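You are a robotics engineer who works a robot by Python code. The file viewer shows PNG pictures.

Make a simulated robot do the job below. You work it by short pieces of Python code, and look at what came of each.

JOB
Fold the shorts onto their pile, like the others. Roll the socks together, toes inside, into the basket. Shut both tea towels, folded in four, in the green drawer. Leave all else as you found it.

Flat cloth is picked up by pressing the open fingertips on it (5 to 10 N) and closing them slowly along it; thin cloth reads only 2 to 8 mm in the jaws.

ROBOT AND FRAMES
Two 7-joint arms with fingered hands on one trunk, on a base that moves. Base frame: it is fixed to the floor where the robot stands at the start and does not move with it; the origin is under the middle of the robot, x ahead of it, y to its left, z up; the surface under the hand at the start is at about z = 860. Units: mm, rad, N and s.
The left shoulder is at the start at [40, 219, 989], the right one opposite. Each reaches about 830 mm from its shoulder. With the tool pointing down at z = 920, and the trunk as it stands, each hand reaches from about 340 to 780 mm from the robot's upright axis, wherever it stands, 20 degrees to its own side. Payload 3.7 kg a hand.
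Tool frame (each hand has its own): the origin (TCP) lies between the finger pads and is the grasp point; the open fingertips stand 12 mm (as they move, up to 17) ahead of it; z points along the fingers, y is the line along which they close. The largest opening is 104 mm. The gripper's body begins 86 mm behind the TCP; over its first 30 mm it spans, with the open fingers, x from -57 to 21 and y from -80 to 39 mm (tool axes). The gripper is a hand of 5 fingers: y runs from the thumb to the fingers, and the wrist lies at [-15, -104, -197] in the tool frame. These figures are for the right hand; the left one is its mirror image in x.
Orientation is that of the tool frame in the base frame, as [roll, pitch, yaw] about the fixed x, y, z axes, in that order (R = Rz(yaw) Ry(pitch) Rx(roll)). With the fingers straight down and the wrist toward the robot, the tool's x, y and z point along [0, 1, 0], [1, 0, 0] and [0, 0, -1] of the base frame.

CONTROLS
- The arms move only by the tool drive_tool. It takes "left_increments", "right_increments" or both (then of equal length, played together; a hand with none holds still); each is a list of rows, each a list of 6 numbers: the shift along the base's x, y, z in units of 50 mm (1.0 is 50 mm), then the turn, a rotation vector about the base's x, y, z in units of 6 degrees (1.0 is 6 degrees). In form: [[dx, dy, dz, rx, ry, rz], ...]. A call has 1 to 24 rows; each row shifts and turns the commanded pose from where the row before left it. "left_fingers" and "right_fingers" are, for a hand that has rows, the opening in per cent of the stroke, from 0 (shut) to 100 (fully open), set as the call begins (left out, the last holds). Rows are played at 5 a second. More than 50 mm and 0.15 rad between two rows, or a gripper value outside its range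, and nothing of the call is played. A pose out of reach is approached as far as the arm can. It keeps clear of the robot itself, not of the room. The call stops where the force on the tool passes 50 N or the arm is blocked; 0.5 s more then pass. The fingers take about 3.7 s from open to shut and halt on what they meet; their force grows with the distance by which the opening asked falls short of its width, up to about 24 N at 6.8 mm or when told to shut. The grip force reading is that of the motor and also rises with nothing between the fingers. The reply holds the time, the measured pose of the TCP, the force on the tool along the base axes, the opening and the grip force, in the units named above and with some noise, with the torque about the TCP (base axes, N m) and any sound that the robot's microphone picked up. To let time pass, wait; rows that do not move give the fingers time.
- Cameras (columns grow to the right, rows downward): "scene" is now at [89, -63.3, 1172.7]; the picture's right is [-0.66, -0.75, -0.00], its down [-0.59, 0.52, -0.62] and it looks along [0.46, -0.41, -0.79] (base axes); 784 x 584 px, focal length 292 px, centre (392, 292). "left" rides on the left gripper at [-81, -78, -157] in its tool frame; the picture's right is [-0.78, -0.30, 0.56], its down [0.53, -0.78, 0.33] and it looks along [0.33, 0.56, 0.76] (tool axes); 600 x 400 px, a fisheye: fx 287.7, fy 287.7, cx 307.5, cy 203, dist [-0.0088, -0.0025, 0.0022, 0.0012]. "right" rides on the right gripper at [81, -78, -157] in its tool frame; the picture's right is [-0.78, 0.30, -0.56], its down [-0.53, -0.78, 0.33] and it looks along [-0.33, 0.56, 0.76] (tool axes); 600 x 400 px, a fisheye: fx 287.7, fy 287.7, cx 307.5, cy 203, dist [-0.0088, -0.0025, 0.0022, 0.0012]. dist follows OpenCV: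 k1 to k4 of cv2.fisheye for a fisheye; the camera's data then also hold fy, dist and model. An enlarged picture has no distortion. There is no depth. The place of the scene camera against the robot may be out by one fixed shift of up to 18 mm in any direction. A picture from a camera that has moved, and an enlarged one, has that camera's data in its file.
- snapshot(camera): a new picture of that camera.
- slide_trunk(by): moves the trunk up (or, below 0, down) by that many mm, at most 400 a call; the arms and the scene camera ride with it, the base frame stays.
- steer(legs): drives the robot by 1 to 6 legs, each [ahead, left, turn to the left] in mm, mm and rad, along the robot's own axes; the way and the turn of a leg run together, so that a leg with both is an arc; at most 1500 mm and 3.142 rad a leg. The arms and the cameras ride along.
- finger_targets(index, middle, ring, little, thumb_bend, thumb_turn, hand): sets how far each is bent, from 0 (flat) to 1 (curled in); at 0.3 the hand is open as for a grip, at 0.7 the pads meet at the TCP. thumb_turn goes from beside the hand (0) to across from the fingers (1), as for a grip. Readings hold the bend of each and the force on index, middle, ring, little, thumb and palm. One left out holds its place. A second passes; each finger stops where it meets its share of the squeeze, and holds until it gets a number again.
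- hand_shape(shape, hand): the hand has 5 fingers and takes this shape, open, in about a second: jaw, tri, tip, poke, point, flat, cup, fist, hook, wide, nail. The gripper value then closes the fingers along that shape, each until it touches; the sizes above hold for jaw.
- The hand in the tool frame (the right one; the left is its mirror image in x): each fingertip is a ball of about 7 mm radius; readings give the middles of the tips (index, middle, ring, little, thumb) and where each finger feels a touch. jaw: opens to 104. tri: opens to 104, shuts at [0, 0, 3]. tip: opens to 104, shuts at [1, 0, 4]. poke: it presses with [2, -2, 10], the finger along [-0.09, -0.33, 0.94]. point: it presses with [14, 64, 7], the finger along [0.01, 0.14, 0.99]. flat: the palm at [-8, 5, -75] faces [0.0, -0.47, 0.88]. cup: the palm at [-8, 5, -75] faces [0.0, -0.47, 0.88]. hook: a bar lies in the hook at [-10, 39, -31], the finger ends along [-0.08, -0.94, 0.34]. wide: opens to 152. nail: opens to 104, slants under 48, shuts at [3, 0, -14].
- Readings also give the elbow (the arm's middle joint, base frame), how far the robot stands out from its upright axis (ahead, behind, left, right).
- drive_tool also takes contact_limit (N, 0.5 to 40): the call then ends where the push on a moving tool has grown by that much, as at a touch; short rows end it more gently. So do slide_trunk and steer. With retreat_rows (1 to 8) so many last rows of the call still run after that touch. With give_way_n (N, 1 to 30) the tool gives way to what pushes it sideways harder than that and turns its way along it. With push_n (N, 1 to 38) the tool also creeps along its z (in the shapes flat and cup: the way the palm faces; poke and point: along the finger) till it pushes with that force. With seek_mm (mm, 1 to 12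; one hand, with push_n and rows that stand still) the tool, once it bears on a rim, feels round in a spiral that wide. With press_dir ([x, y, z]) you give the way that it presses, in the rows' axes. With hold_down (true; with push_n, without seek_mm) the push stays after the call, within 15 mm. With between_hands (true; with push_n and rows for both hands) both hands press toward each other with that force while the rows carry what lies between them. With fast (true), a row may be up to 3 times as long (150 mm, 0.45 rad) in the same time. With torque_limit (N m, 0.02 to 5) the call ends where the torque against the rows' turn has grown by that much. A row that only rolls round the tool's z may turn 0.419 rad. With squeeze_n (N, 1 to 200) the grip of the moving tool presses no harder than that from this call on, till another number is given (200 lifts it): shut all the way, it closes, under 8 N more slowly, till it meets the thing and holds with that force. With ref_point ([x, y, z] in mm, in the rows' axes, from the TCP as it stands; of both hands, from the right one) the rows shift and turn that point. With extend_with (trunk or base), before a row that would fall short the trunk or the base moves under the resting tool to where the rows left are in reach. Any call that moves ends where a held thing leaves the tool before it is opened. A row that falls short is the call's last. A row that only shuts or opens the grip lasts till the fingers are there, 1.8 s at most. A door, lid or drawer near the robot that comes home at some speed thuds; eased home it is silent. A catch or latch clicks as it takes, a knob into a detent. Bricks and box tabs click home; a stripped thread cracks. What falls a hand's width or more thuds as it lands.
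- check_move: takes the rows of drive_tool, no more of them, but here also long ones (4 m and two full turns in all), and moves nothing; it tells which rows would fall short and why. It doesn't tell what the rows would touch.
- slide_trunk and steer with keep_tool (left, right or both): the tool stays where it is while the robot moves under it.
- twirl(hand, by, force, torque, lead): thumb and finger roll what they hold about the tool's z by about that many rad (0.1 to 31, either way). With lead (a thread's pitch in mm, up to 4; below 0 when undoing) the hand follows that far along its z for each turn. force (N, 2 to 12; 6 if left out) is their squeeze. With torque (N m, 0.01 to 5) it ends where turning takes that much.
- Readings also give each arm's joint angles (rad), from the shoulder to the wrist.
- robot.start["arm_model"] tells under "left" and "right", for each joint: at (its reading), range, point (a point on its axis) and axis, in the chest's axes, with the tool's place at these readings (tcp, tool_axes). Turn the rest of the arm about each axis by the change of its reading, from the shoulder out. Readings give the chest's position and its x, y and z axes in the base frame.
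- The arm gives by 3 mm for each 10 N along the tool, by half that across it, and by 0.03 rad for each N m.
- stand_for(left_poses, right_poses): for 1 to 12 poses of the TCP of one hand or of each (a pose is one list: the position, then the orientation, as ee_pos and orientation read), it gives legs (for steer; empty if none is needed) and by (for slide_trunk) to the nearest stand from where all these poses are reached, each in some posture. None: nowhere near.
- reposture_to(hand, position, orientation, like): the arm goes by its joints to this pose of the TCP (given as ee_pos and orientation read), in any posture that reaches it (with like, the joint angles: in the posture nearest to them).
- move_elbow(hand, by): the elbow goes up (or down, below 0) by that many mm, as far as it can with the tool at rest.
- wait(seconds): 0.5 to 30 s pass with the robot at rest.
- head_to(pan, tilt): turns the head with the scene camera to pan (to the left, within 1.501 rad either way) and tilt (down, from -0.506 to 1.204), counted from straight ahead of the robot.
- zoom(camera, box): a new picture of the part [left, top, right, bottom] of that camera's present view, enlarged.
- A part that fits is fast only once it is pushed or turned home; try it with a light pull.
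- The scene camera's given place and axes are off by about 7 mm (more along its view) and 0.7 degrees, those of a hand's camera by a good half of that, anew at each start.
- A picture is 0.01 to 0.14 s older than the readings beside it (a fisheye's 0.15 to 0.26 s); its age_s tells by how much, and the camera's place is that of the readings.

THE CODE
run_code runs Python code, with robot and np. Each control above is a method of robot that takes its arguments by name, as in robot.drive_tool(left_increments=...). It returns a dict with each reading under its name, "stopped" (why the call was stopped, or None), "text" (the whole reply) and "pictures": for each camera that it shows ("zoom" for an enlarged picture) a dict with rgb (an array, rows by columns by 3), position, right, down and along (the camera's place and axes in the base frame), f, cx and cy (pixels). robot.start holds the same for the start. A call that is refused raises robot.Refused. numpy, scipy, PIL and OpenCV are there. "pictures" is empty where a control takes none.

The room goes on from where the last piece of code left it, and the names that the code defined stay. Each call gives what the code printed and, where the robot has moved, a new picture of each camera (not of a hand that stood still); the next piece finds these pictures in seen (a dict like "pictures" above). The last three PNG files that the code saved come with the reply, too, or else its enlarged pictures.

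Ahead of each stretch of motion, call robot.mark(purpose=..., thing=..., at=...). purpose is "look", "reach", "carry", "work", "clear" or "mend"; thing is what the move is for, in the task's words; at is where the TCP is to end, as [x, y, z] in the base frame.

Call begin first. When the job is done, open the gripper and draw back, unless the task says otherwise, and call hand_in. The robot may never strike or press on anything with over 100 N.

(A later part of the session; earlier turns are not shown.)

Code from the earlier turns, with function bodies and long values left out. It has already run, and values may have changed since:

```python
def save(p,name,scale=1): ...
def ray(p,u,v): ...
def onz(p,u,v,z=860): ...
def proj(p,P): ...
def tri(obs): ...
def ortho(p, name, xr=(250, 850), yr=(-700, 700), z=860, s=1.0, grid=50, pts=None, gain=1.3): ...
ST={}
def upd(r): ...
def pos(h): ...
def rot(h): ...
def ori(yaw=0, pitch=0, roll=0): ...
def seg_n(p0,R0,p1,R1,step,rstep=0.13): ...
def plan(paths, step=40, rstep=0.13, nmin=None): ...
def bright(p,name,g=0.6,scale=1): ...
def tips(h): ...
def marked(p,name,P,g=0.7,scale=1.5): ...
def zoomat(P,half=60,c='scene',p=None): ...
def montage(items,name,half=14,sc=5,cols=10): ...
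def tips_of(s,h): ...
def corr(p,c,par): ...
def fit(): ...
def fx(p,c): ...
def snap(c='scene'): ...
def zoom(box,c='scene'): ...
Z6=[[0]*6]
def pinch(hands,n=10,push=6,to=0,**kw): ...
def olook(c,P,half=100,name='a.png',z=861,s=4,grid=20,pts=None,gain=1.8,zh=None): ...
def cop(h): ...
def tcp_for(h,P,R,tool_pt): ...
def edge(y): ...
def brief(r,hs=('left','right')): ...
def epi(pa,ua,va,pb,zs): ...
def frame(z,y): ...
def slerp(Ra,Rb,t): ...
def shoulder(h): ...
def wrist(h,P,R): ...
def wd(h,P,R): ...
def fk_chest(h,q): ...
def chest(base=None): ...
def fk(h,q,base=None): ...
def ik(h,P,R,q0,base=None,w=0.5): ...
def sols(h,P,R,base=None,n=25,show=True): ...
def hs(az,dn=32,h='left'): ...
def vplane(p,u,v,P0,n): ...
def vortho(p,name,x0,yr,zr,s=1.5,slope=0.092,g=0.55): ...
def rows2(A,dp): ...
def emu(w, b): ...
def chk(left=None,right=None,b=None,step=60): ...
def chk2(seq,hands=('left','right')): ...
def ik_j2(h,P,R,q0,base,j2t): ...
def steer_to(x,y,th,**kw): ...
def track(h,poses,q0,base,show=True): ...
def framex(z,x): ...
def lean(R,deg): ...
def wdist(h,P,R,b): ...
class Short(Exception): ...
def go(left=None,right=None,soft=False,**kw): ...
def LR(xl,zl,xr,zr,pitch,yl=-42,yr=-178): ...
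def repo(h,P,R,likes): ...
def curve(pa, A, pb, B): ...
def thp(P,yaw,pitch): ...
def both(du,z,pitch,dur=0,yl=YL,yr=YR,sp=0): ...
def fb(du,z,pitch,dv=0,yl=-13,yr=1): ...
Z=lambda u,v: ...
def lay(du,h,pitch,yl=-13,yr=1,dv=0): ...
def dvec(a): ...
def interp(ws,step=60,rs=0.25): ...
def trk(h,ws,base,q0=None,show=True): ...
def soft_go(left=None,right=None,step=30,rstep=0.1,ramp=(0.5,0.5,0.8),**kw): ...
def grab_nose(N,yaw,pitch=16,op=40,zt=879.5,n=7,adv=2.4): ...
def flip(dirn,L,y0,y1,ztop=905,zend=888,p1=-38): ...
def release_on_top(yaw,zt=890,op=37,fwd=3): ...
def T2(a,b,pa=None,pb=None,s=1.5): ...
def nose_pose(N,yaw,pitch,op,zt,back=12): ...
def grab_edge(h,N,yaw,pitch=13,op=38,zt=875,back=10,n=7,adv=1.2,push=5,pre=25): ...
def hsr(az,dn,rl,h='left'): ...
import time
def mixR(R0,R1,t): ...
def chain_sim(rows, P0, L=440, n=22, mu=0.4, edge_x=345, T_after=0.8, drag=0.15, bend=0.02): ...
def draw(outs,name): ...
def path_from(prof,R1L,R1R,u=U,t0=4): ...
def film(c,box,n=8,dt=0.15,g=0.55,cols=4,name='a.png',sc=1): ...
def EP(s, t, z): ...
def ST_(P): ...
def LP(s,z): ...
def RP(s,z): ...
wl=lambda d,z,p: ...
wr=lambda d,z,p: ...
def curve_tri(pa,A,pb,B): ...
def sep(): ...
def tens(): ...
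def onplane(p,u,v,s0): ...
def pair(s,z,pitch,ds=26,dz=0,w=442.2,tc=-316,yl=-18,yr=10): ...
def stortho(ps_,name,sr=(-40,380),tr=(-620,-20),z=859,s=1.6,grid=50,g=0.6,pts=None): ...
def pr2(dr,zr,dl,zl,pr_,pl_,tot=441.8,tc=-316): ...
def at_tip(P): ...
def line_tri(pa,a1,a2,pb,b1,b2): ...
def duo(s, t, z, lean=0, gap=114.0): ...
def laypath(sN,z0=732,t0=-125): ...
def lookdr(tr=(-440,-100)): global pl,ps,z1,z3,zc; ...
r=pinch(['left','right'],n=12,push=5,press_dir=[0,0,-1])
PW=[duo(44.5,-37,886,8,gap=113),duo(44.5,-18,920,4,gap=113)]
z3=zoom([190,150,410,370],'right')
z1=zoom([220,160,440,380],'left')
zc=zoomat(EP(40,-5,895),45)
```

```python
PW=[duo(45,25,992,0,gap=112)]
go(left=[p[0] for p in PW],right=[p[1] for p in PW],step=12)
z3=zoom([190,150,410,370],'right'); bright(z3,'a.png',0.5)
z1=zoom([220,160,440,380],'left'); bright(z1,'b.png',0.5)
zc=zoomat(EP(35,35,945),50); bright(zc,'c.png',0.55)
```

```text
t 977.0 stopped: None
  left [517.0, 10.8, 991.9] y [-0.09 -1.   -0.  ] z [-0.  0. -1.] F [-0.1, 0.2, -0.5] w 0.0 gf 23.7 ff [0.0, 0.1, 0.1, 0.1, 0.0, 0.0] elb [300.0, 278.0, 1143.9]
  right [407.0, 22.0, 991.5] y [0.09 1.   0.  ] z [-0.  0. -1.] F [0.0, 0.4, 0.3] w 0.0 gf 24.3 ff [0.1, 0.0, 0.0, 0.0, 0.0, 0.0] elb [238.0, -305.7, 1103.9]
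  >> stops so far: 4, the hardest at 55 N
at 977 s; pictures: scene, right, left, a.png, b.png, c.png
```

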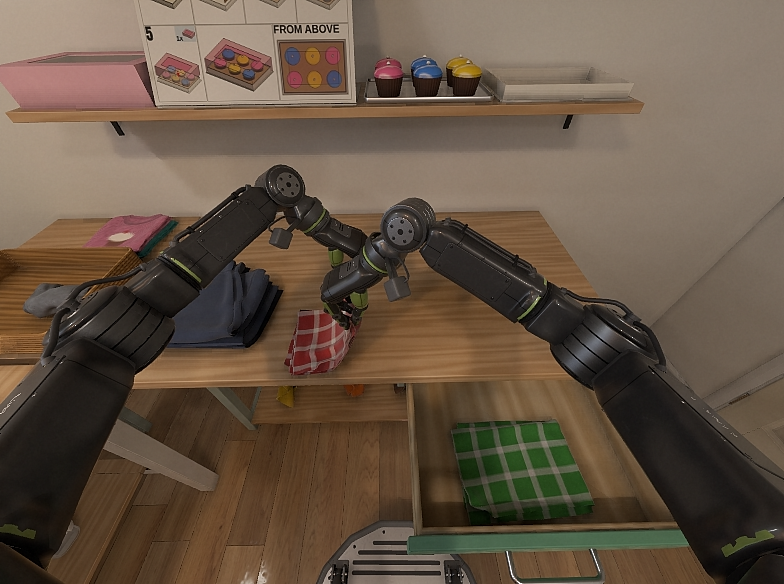

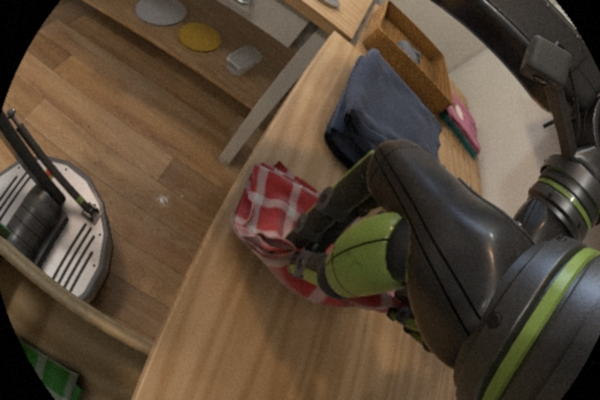

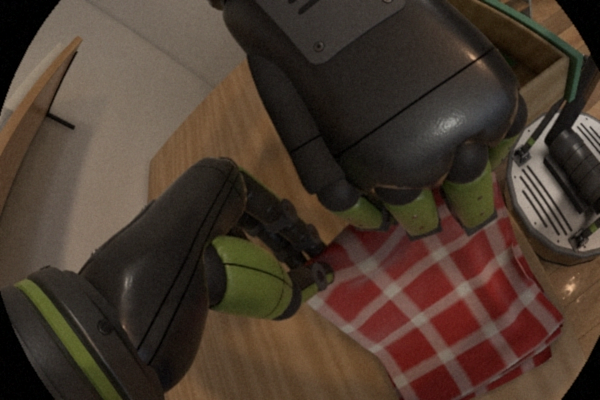

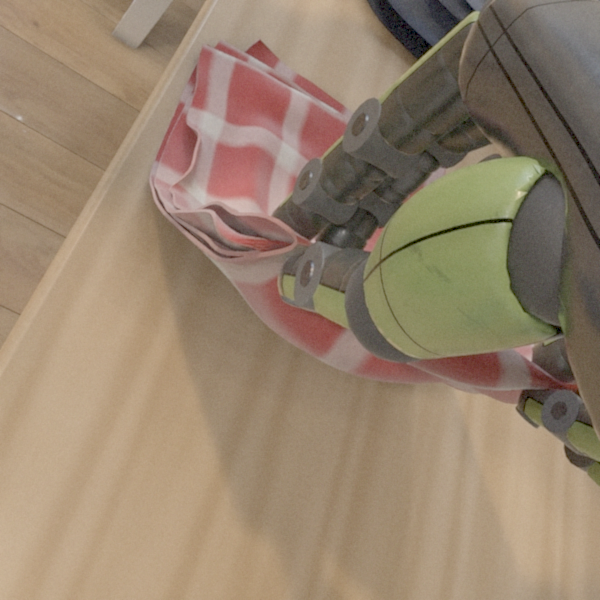

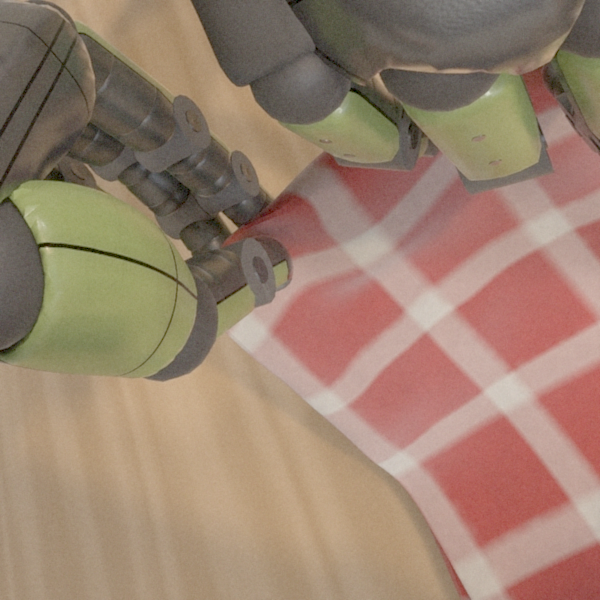

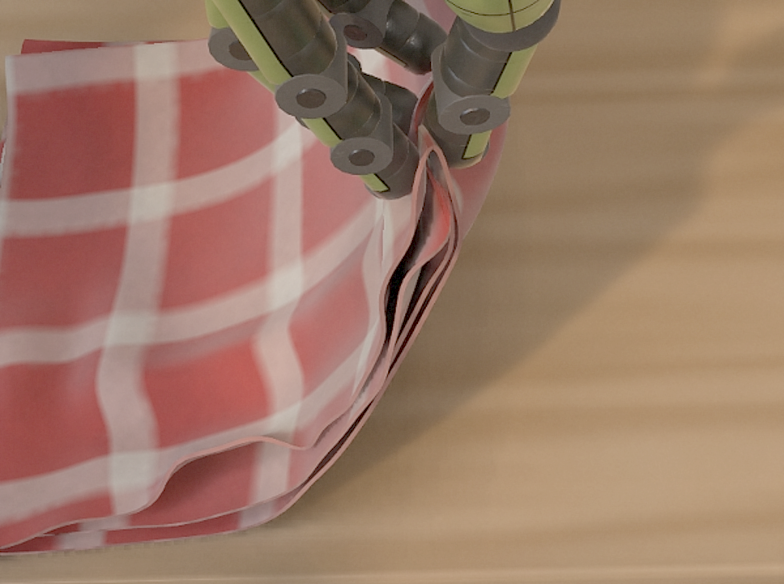

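```python
PW=[duo(45,58,1055,0,gap=112),duo(45,68,1095,0,gap=112),duo(40,60,1122,0,gap=112)]
go(left=[p[0] for p in PW],right=[p[1] for p in PW],step=12)
time.sleep(1.5)
z3=zoom([100,120,400,400],'right'); bright(z3,'a.png',0.5)
z1=zoom([220,120,520,400],'left'); bright(z1,'b.png',0.5)
zc=zoom([200,220,470,421]); bright(zc,'c.png',0.55)
```

```text
t 980.5 stopped: None
  left [517.0, 46.1, 1121.9] y [-0.09 -1.    0.01] z [-0.   -0.01 -1.  ] F [-0.3, 0.4, -0.7] w 0.0 gf 24.3 ff [0.1, 0.0, 0.1, 0.1, 0.0, 0.0] elb [306.1, 288.1, 1206.0]
  right [405.3, 56.0, 1122.0] y [ 0.09  1.   -0.  ] z [-0. -0. -1.] F [0.4, 0.7, 0.2] w 0.0 gf 23.6 ff [0.0, 0.1, 0.0, 0.0, 0.0, 0.1] elb [264.9, -267.1, 1183.9]
  >> stops so far: 4, the hardest at 55 N
at 981 s; pictures: scene, right, left, a.png, b.png, c.png
```

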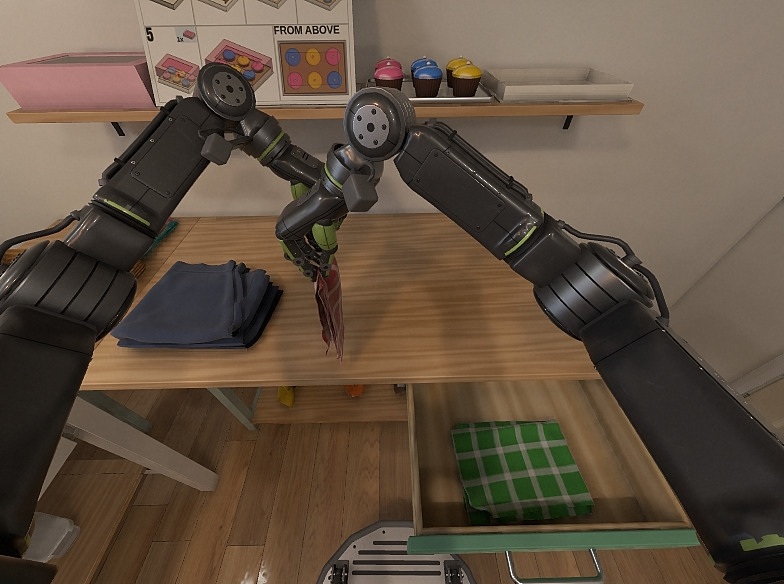

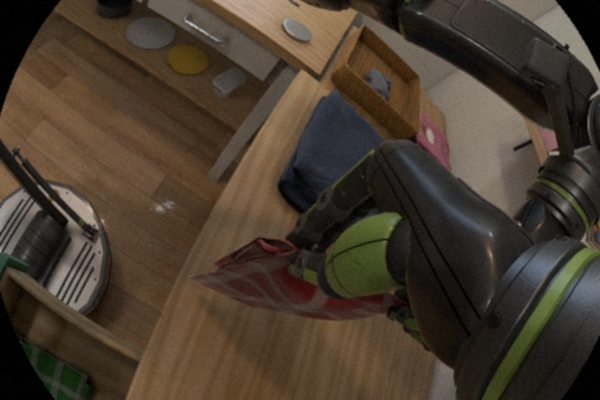

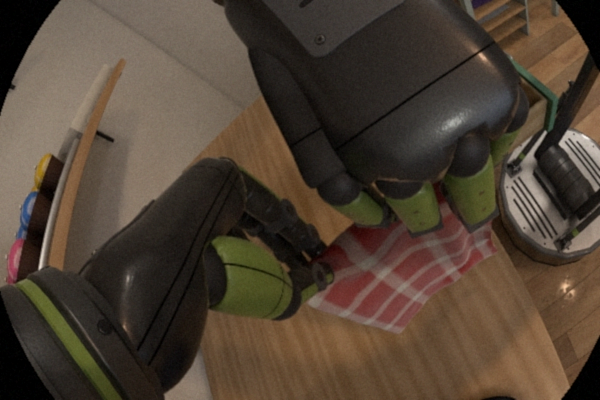

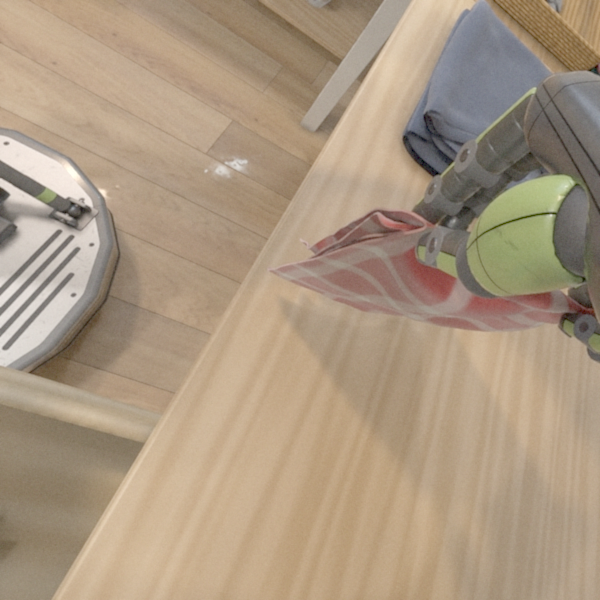

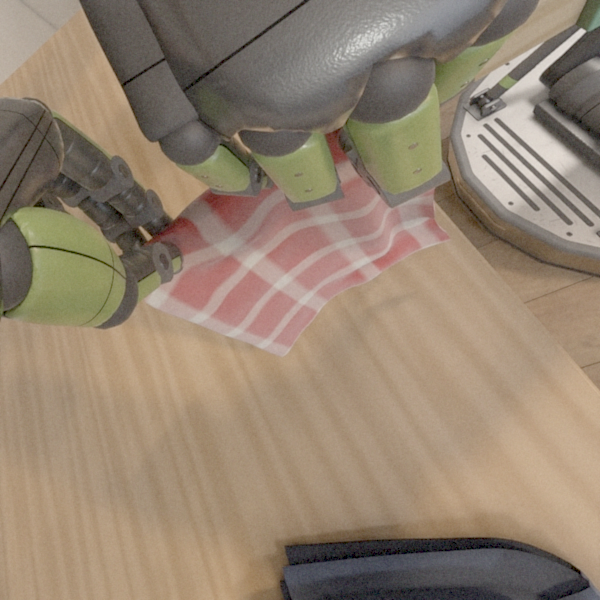

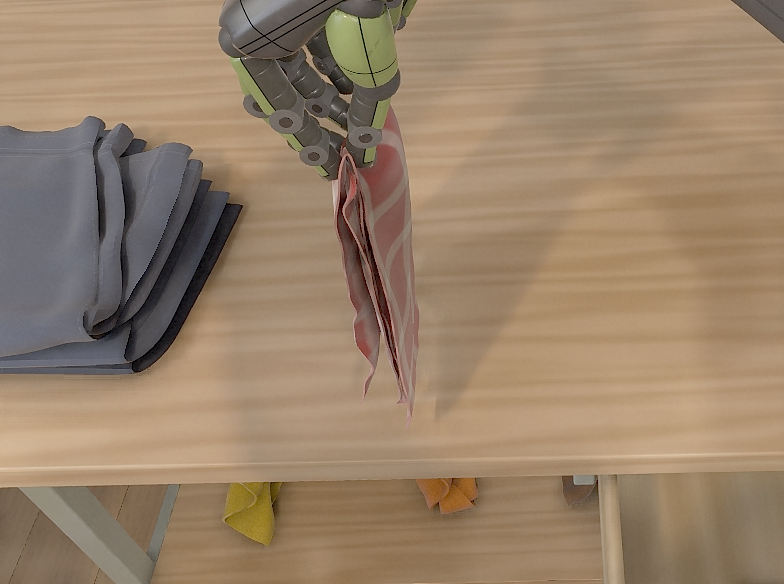

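```python
for n,o in [('near right',[(zc,410,419),(z3,270,271)]),('near left',[(zc,363,400),(z1,447,238)])]:
    P_,e=tri(o); print(n,ST_(P_),e)
robot.mark(purpose='carry',thing='red tea towel into the drawer',at=EP(-190,-398,772).round().tolist())
B=EP(-555,-308,0); r=steer_to(B[0],B[1],-0.112); s1=ST_(pos('right')); print(s1)
sN=-190
PW=[duo(s1[0]-14,s1[1]+2,1120,gap=112),duo(sN+12,-182,1095,gap=112),duo(sN,-165,1050,gap=112),duo(sN,-160,1012,gap=112)]
go(left=[p[0] for p in PW],right=[p[1] for p in PW],step=12)
time.sleep(2)
ps=snap(); zc=zoom([250,320,470,484]); bright(zc,'a.png',0.5)
z3=zoom([140,170,370,400],'right'); bright(z3,'b.png',0.45)
z1=zoom([320,150,570,400],'left'); bright(z1,'c.png',0.45)
```

```text
near right [ 11.8  50.1 903.2] [0.2 0.2]
near left [ 23.5  82.1 910. ] [0.3 0.3]
base [-225.2, -251.5, -0.11] None
[ -97.  -196.6 1122.5]
t 987.6 stopped: None
  left [267.7, -151.7, 1011.6] y [-0.1 -1.   0. ] z [ 0. -0. -1.] F [-0.3, 0.1, -0.5] w 0.0 gf 24.0 ff [0.1, 0.0, 0.0, 0.0, 0.1, 0.0] elb [83.0, 143.9, 1130.0]
  right [156.3, -140.9, 1011.4] y [ 0.09  1.   -0.  ] z [-0. -0. -1.] F [0.2, 0.5, 0.5] w 0.0 gf 24.0 ff [0.1, 0.1, 0.0, 0.0, 0.0, 0.0] elb [88.0, -512.0, 1106.0]
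  >> stops so far: 4, the hardest at 55 N
at 988 s; pictures: scene, right, left, a.png, b.png, c.png
```

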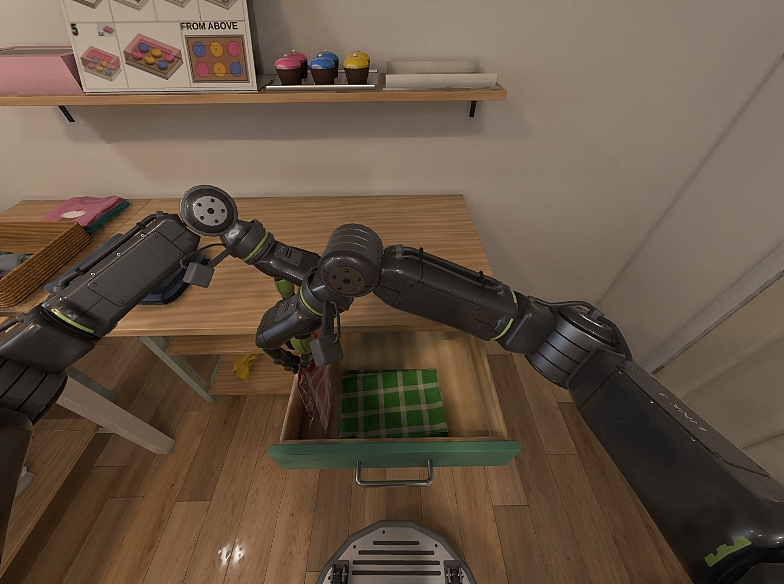

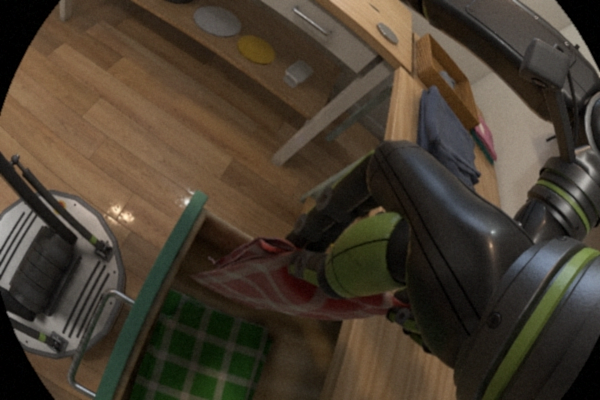

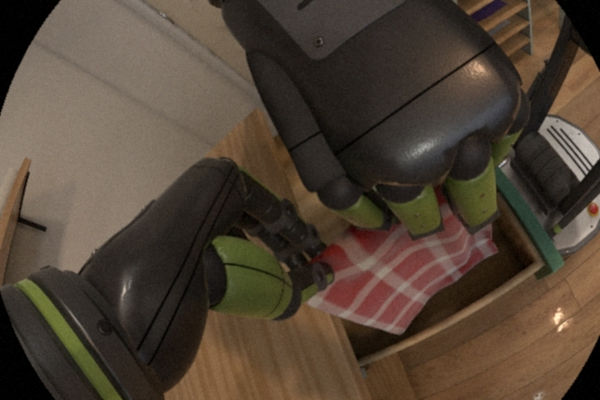

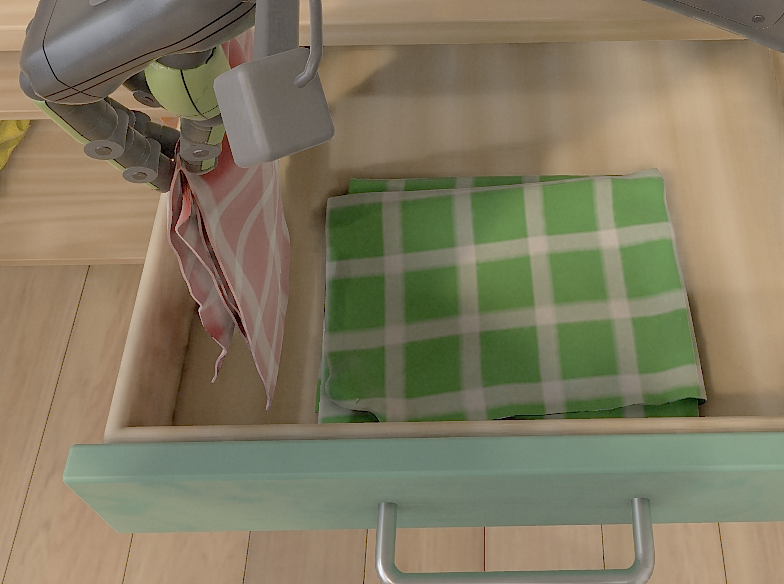

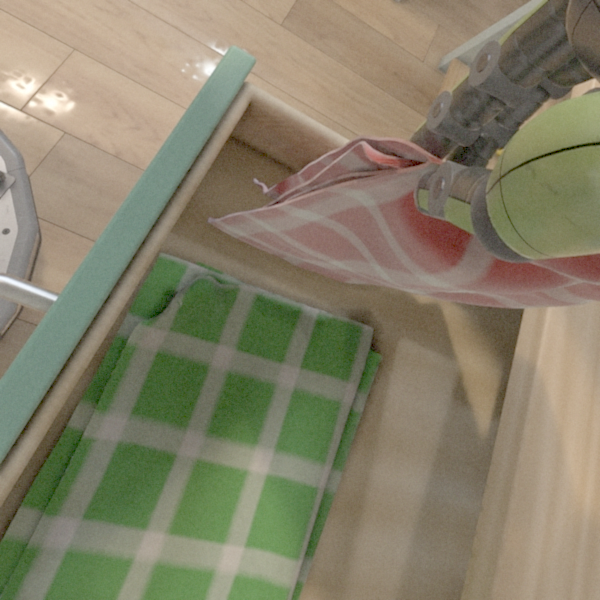

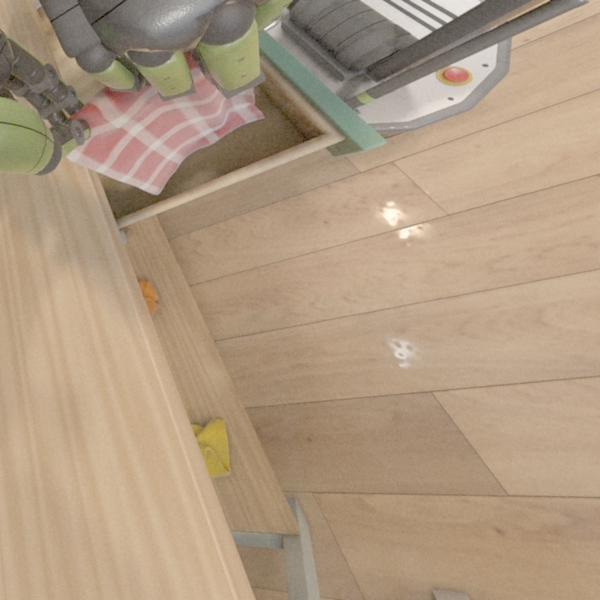

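```python
PW=[duo(sN,-176,970,0,gap=112),duo(sN,-203,937,2,gap=112),duo(sN,-268,878,7,gap=112),duo(sN+1,-325,832,13,gap=112),duo(sN+2,-358,818,16,gap=112)]
go(left=[p[0] for p in PW],right=[p[1] for p in PW],step=12)
lookdr((-440,-100))
```

```text
t 994.9 stopped: None
  left [251.3, -349.7, 817.8] y [-0.08 -0.96 -0.28] z [ 0.03  0.27 -0.96] F [0.0, 0.1, -1.2] w 0.0 gf 23.7 ff [0.1, 0.0, 0.1, 0.0, 0.1, 0.0] elb [117.8, -51.8, 1065.1]
  right [139.6, -339.3, 818.3] y [0.09 0.96 0.28] z [ 0.03  0.28 -0.96] F [0.4, 0.6, 0.4] w 0.0 gf 24.2 ff [0.1, 0.0, 0.1, 0.0, 0.1, 0.0] elb [-77.1, -690.1, 1022.1]
  >> stops so far: 4, the hardest at 55 N
at 995 s; pictures: scene, right, left, a.png, b.png, c.png
```

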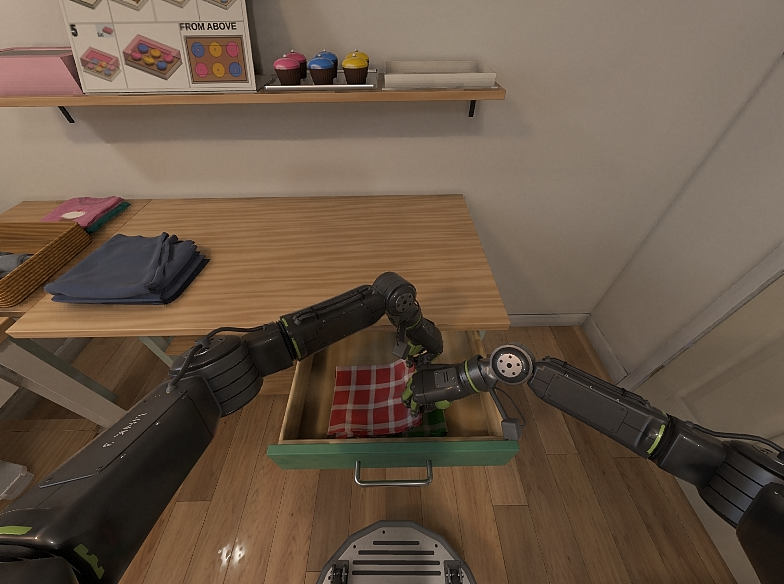

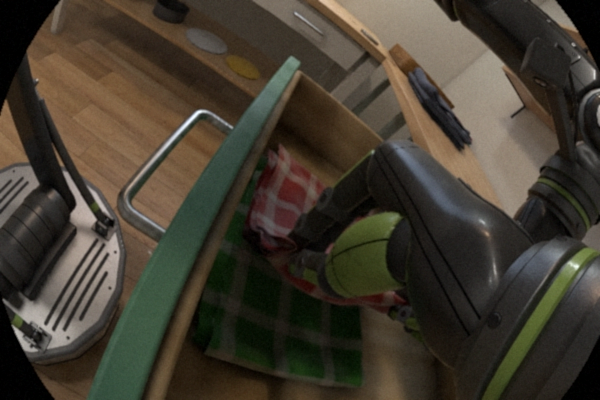

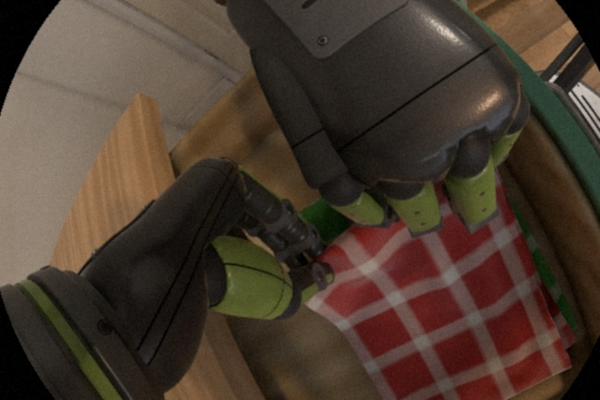

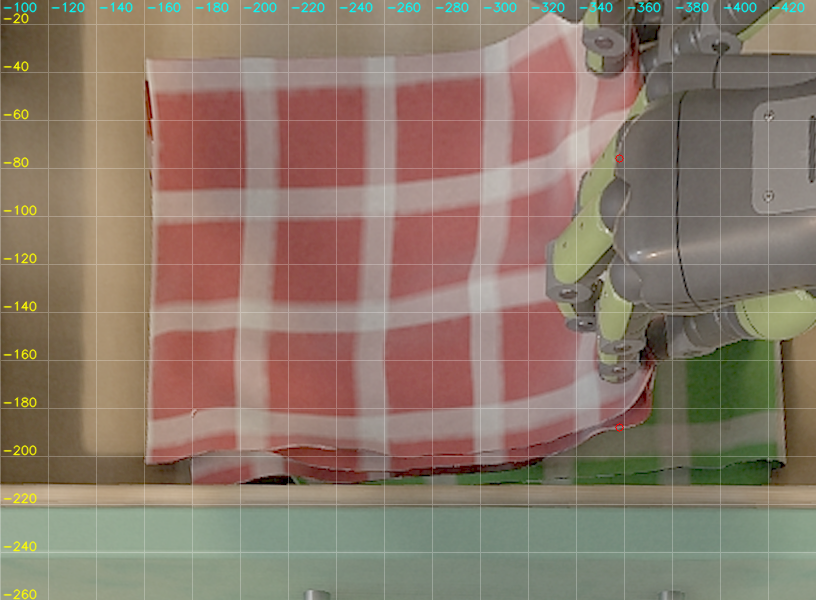

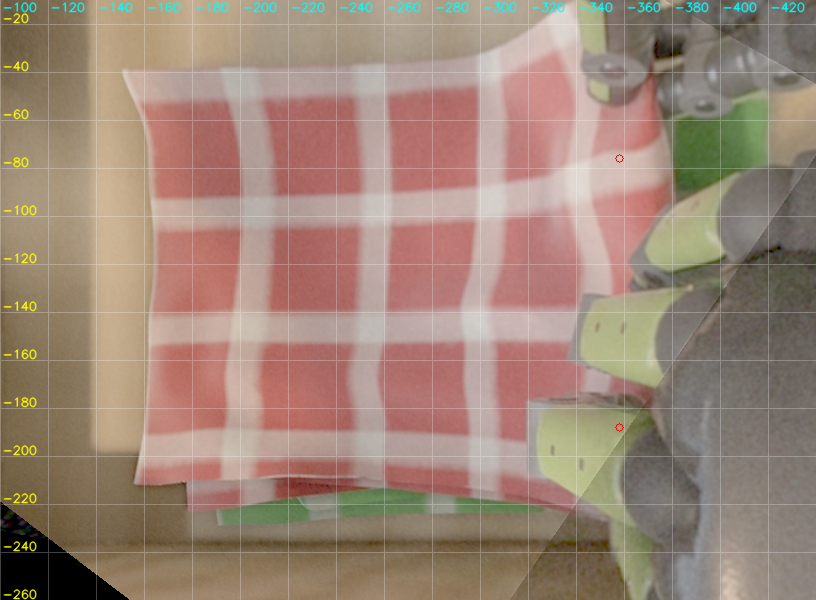

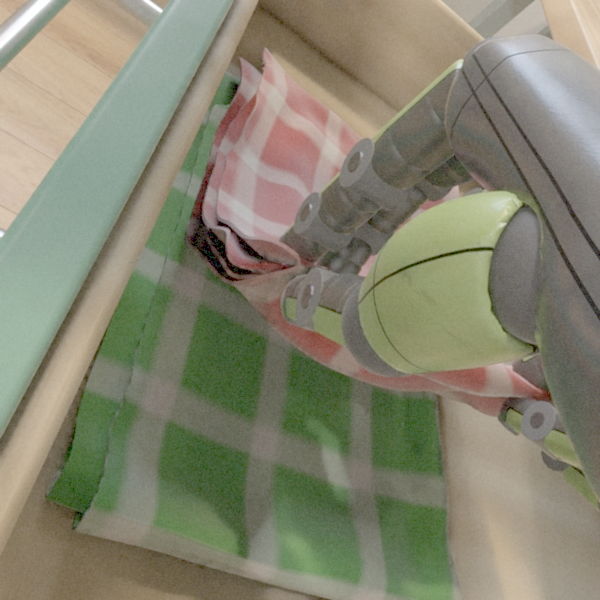

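```python
PW=[duo(sN+2,-378,796,17,gap=112),duo(sN+2,-393,776,18,gap=112)]
r=go(left=[p[0] for p in PW],right=[p[1] for p in PW],step=7,contact_limit=5)
robot.mark(purpose='clear',thing='red tea towel',at=EP(sN+3,-410,900).round().tolist())
r=upd(robot.drive_tool(left_increments=Z6*7,right_increments=Z6*7,left_fingers=36,right_fingers=36)); print(r['stopped'])
zc=zoom([320,340,500,474]); bright(zc,'a.png',0.45)
z1=zoom([230,160,430,360],'left'); bright(z1,'b.png',0.4)
z3=zoom([220,160,420,360],'right'); bright(z3,'c.png',0.4)
```

```text
t 997.7 stopped: None
  left [248.2, -384.6, 775.7] y [-0.09 -0.95 -0.31] z [ 0.02  0.31 -0.95] F [-0.1, 0.1, -0.9] w 0.0 gf 23.8 ff [0.0, 0.0, 0.0, 0.0, 0.0, 0.0] elb [109.9, -105.9, 1065.0]
  right [137.0, -374.0, 775.6] y [0.09 0.94 0.31] z [ 0.03  0.31 -0.95] F [0.5, 0.6, 0.4] w 0.0 gf 23.8 ff [0.0, 0.0, 0.1, 0.0, 0.1, 0.0] elb [-99.9, -691.0, 1010.9]
  >> stops so far: 4, the hardest at 55 N
None
at 1000 s; pictures: scene, right, left, a.png, b.png, c.png
```

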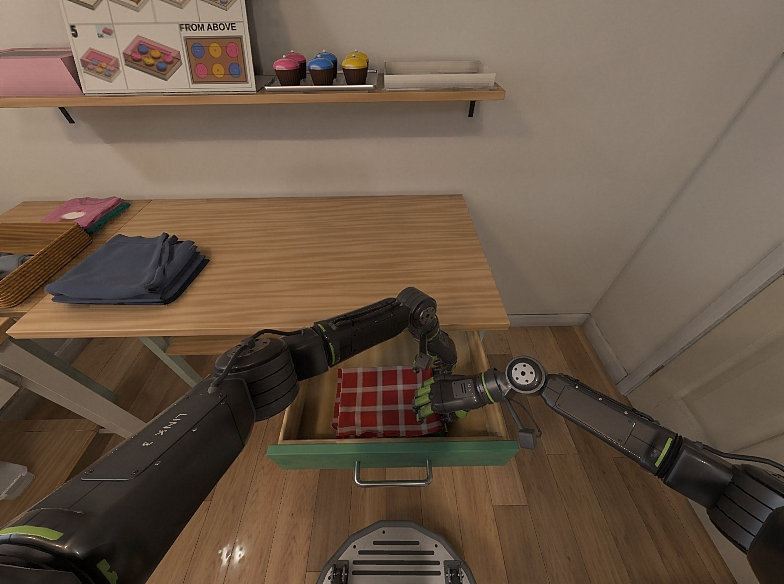

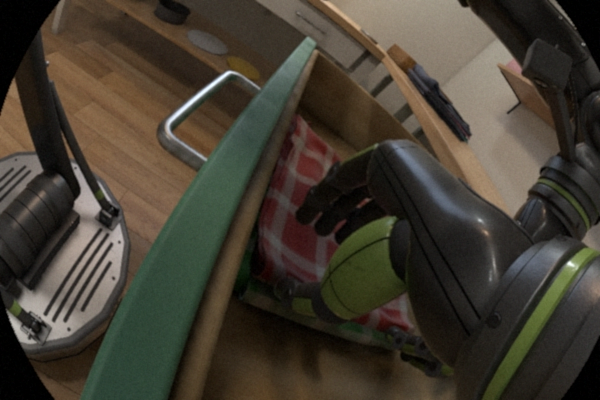

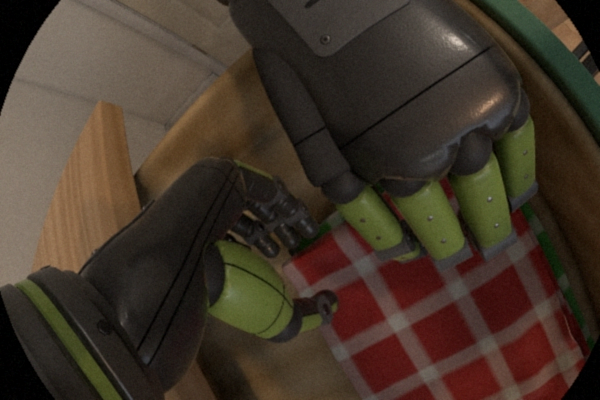

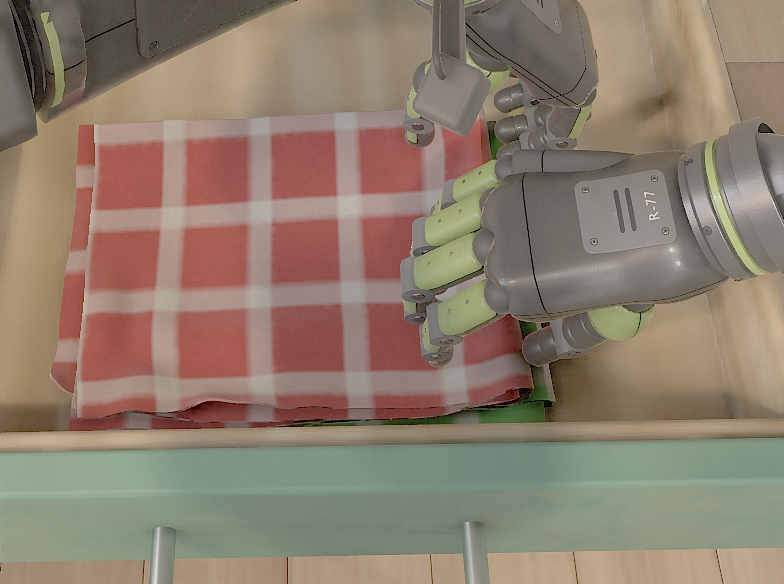

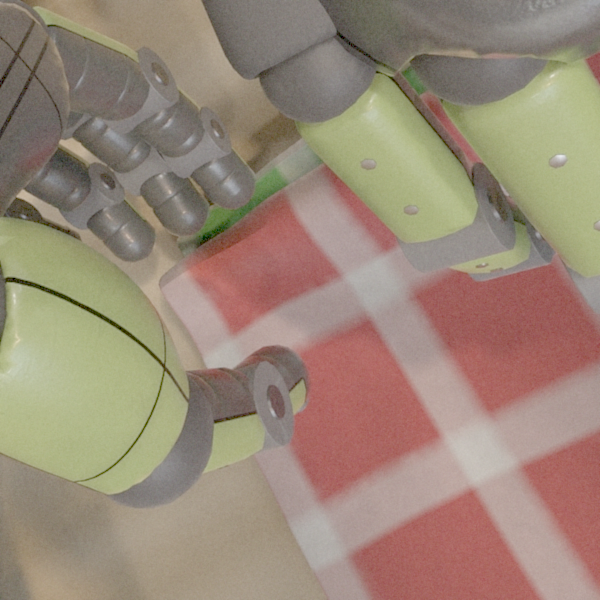

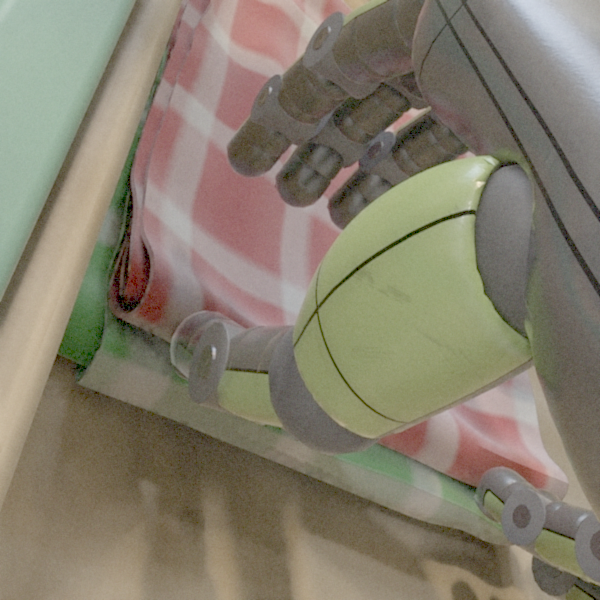

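```python
PW=[duo(sN+2,-403,784,17,gap=112),duo(sN+2,-408,815,13,gap=112),duo(sN+2,-405,870,8,gap=113)]
WL=[p[0] for p in PW]+[(EP(-70,-330,945),ori(-82,0)),(EP(-95,-170,985),ori(-55,6)),(EP(-120,-60,1000),ori(-35,10))]
WR=[p[1] for p in PW]+[(EP(-190,-420,915),ori(70,6)),(EP(-195,-450,930),ori(50,8)),(EP(-205,-470,930),ori(32,12))]
b=tuple(ST['robot x, y, heading'])+(ST['chest position'][2],)
Rp=ori(-5.3,66)
WP=[(EP(-262,-470,890),ori(14,30)),(EP(-300,-460,835),ori(2,52)),(EP(-298,-440,775),Rp),(EP(-285,-435,758),Rp),(EP(-130,-435,758),Rp),(EP(18,-435,758),Rp)]
trk('right',[(pos('right'),rot('right'))]+WR+WP,b); trk('left',[(pos('left'),rot('left'))]+WL,b)
c=chk(right=WR+WP)
```

```text
r [ 137. -374.  776.] [ 0.41  0.69 -0.86  1.59  1.71 -0.95 -1.32] err 0 marg 0.92 elb [-116. -672.  993.]
r [ 136. -384.  784.] [ 0.39  0.69 -0.8   1.62  1.66 -1.01 -1.29] err 0 marg 0.89 elb [-122. -674.  992.]
r [ 135. -389.  815.] [ 0.45  0.75 -0.83  1.74  1.59 -1.03 -1.12] err 0 marg 0.77 elb [-113. -688. 1009.]
r [ 135. -386.  870.] [ 0.63  0.81 -0.92  1.89  1.54 -1.08 -0.86] err 0 marg 0.62 elb [ -88. -704. 1042.]
r [ 132. -401.  915.] [ 0.71  0.95 -0.96  2.1   1.4  -0.98 -0.43] err 0 marg 0.41 elb [-100. -734. 1079.]
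r [ 124. -430.  930.] [ 0.6   1.12 -0.9   2.28  1.1  -0.84  0.04] err 0 marg 0.23 elb [-144. -759. 1102.]
r [ 113. -449.  930.] [ 0.36  1.21 -0.79  2.44  0.63 -0.81  0.57] err 0 marg 0.08 elb [-184. -767. 1108.]
r [  56. -444.  890.] [-0.37  1.11 -0.72  2.5  -0.75 -0.78  1.39] err 4 marg 0.0 elb [-280. -744. 1074.]
r [  19. -431.  835.] [-0.28  0.88 -1.21  2.07 -1.71 -1.22  2.01] err 0 marg 0.19 elb [-287. -698. 1012.]
r [  23. -411.  775.] [-0.23  0.55 -1.22  1.54 -1.97 -1.48  2.24] err 0 marg 0.53 elb [-283. -615.  947.]
r [  36. -407.  758.] [-0.19  0.5  -1.22  1.45 -1.96 -1.47  2.29] err 0 marg 0.53 elb [-272. -603.  938.]
r [ 190. -421.  758.] [ 0.13  0.43 -1.2   1.29 -1.77 -1.27  2.34] err 0 marg 0.61 elb [-177. -591.  928.]
r [ 338. -435.  758.] [ 0.49  0.23 -1.3   0.79 -1.64 -1.15  2.57] err 0 marg 0.43 elb [ -65. -541.  946.]
l [ 248. -384.  776.] [ 1.05 -0.09 -1.41  0.81  1.28 -1.1  -0.72] err 0 marg 0.31 elb [ 105. -114. 1066.]
l [ 247. -394.  784.] [ 1.06 -0.1  -1.41  0.82  1.28 -1.1  -0.7 ] err 0 marg 0.3 elb [ 106. -117. 1069.]
l [ 247. -399.  815.] [ 1.09 -0.03 -1.4   0.95  1.33 -1.1  -0.66] err 0 marg 0.37 elb [ 116.  -96. 1077.]
l [ 248. -396.  870.] [ 1.16  0.07 -1.37  1.13  1.4  -1.12 -0.6 ] err 0 marg 0.47 elb [ 129.  -65. 1096.]
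l [ 260. -322.  945.] [ 1.18  0.41 -1.27  1.54  1.39 -1.07 -0.31] err 0 marg 0.65 elb [ 127.   43. 1113.]
l [ 250. -161.  985.] [ 1.06  0.98 -1.12  2.03  1.23 -0.97  0.15] err 0 marg 0.48 elb [  37.  197. 1134.]
l [ 235.  -49. 1000.] [ 0.89  1.38 -0.99  2.23  1.1  -0.8   0.44] err 0 marg 0.29 elb [ -62.  263. 1179.]
None right hand would fall short: row 7, 8 (row 7: joint 4 at its end (1 is at the shoulder); short by 51.0 mm and 0.314 rad; another posture of the arm reaches the last pose; with extend_with the robot lo
at 1000 s; pictures: scene
```

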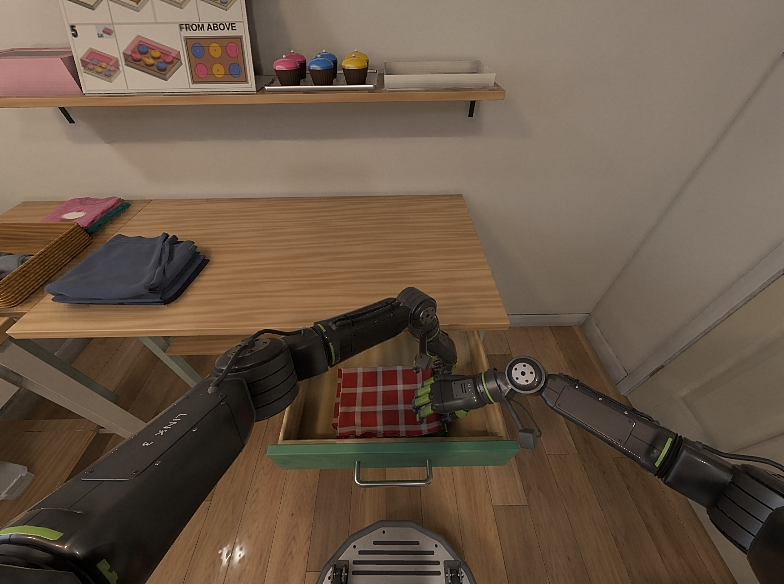

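```python
WR=[p[1] for p in PW]+[(EP(-180,-420,910),ori(70,6)),(EP(-170,-440,915),ori(48,10)),(EP(-165,-455,912),ori(25,20))]
WP=[(EP(-185,-460,900),ori(8,42)),(EP(-255,-455,888),ori(-2,60)),(EP(-298,-450,858),ori(-4,64)),(EP(-303,-442,800),Rp),(EP(-292,-435,760),Rp)]
trk('right',[(pos('right'),rot('right'))]+WR+WP,b)
c=chk(right=WR+WP)
rows=plan({'left':WL,'right':WR},30,0.13,None); c=robot.check_move(left_increments=rows['left'],right_increments=rows['right']); print(len(rows['right']),c['text'][:200])
```

```text
r [ 137. -374.  776.] [ 0.41  0.69 -0.86  1.59  1.71 -0.95 -1.32] err 0 marg 0.92 elb [-116. -672.  993.]
r [ 136. -384.  784.] [ 0.39  0.69 -0.8   1.62  1.66 -1.01 -1.29] err 0 marg 0.89 elb [-122. -674.  992.]
r [ 135. -389.  815.] [ 0.45  0.75 -0.83  1.74  1.59 -1.03 -1.12] err 0 marg 0.77 elb [-113. -688. 1009.]
r [ 135. -386.  870.] [ 0.63  0.81 -0.92  1.89  1.54 -1.08 -0.86] err 0 marg 0.62 elb [ -88. -704. 1042.]
r [ 142. -402.  910.] [ 0.71  0.93 -0.96  2.06  1.4  -0.98 -0.46] err 0 marg 0.46 elb [ -95. -730. 1075.]
r [ 150. -423.  915.] [ 0.57  1.03 -0.89  2.2   1.04 -0.82  0.04] err 0 marg 0.32 elb [-134. -746. 1080.]
r [ 154. -438.  912.] [ 0.16  0.99 -0.65  2.34  0.36 -0.8   0.61] err 0 marg 0.17 elb [-192. -734. 1043.]
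r [ 133. -441.  900.] [-0.34  0.77 -0.55  2.32 -0.84 -0.63  1.3 ] err 0 marg 0.14 elb [-293. -678.  994.]
r [  64. -430.  888.] [-0.27  0.81 -1.08  2.13 -1.73 -1.2   1.92] err 0 marg 0.26 elb [-285. -682.  996.]
r [  22. -421.  858.] [-0.3   0.74 -1.19  1.96 -1.91 -1.37  2.03] err 0 marg 0.55 elb [-297. -664.  984.]
r [  18. -412.  800.] [-0.27  0.6  -1.21  1.66 -1.97 -1.46  2.18] err 0 marg 0.55 elb [-291. -628.  957.]
r [  29. -406.  760.] [-0.21  0.51 -1.22  1.46 -1.97 -1.48  2.28] err 0 marg 0.53 elb [-277. -604.  940.]
None every row is in reach
19 every row is in reach
left fingertips at the last pose, as now bent (base frame): [[253.0, -69.0, 1001.0], [262.0, -56.0, 1002.0], [272.0, -41.0, 1005.0], [281.0, -29.0, 1018.0], [214.0, -34.0, 993.0]
at 1000 s; pictures: scene
```

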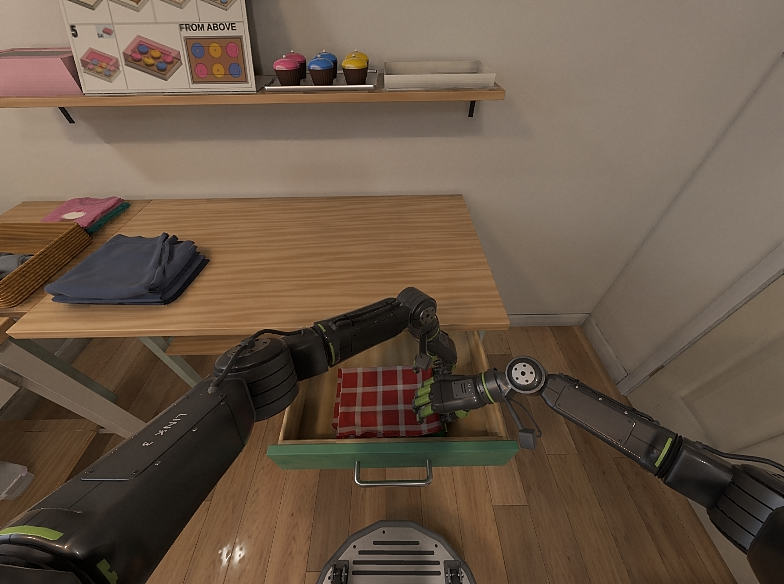

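```python
go(left=WL[:3],right=WR[:3],step=16,quiet=True)
go(left=WL[3:],right=WR[3:],step=36,rstep=0.125,quiet=True); print(ST['right_joint angles'])
ps=snap(); zc=zoom([300,330,500,479]); bright(zc,'a.png',0.45)
pr=snap('right'); pl=snap('left')
z3=zoomat(EP(-140,-300,750),130,'right',pr); bright(z3,'b.png',0.45)
z1=zoomat(EP(-140,-300,750),80,'left',pl); bright(z1,'c.png',0.45)
```

```text
[0.265, 1.038, -0.782, 2.361, 0.293, -0.798, 0.731]
at 1006 s; pictures: scene, right, left, a.png, b.png, c.png
```

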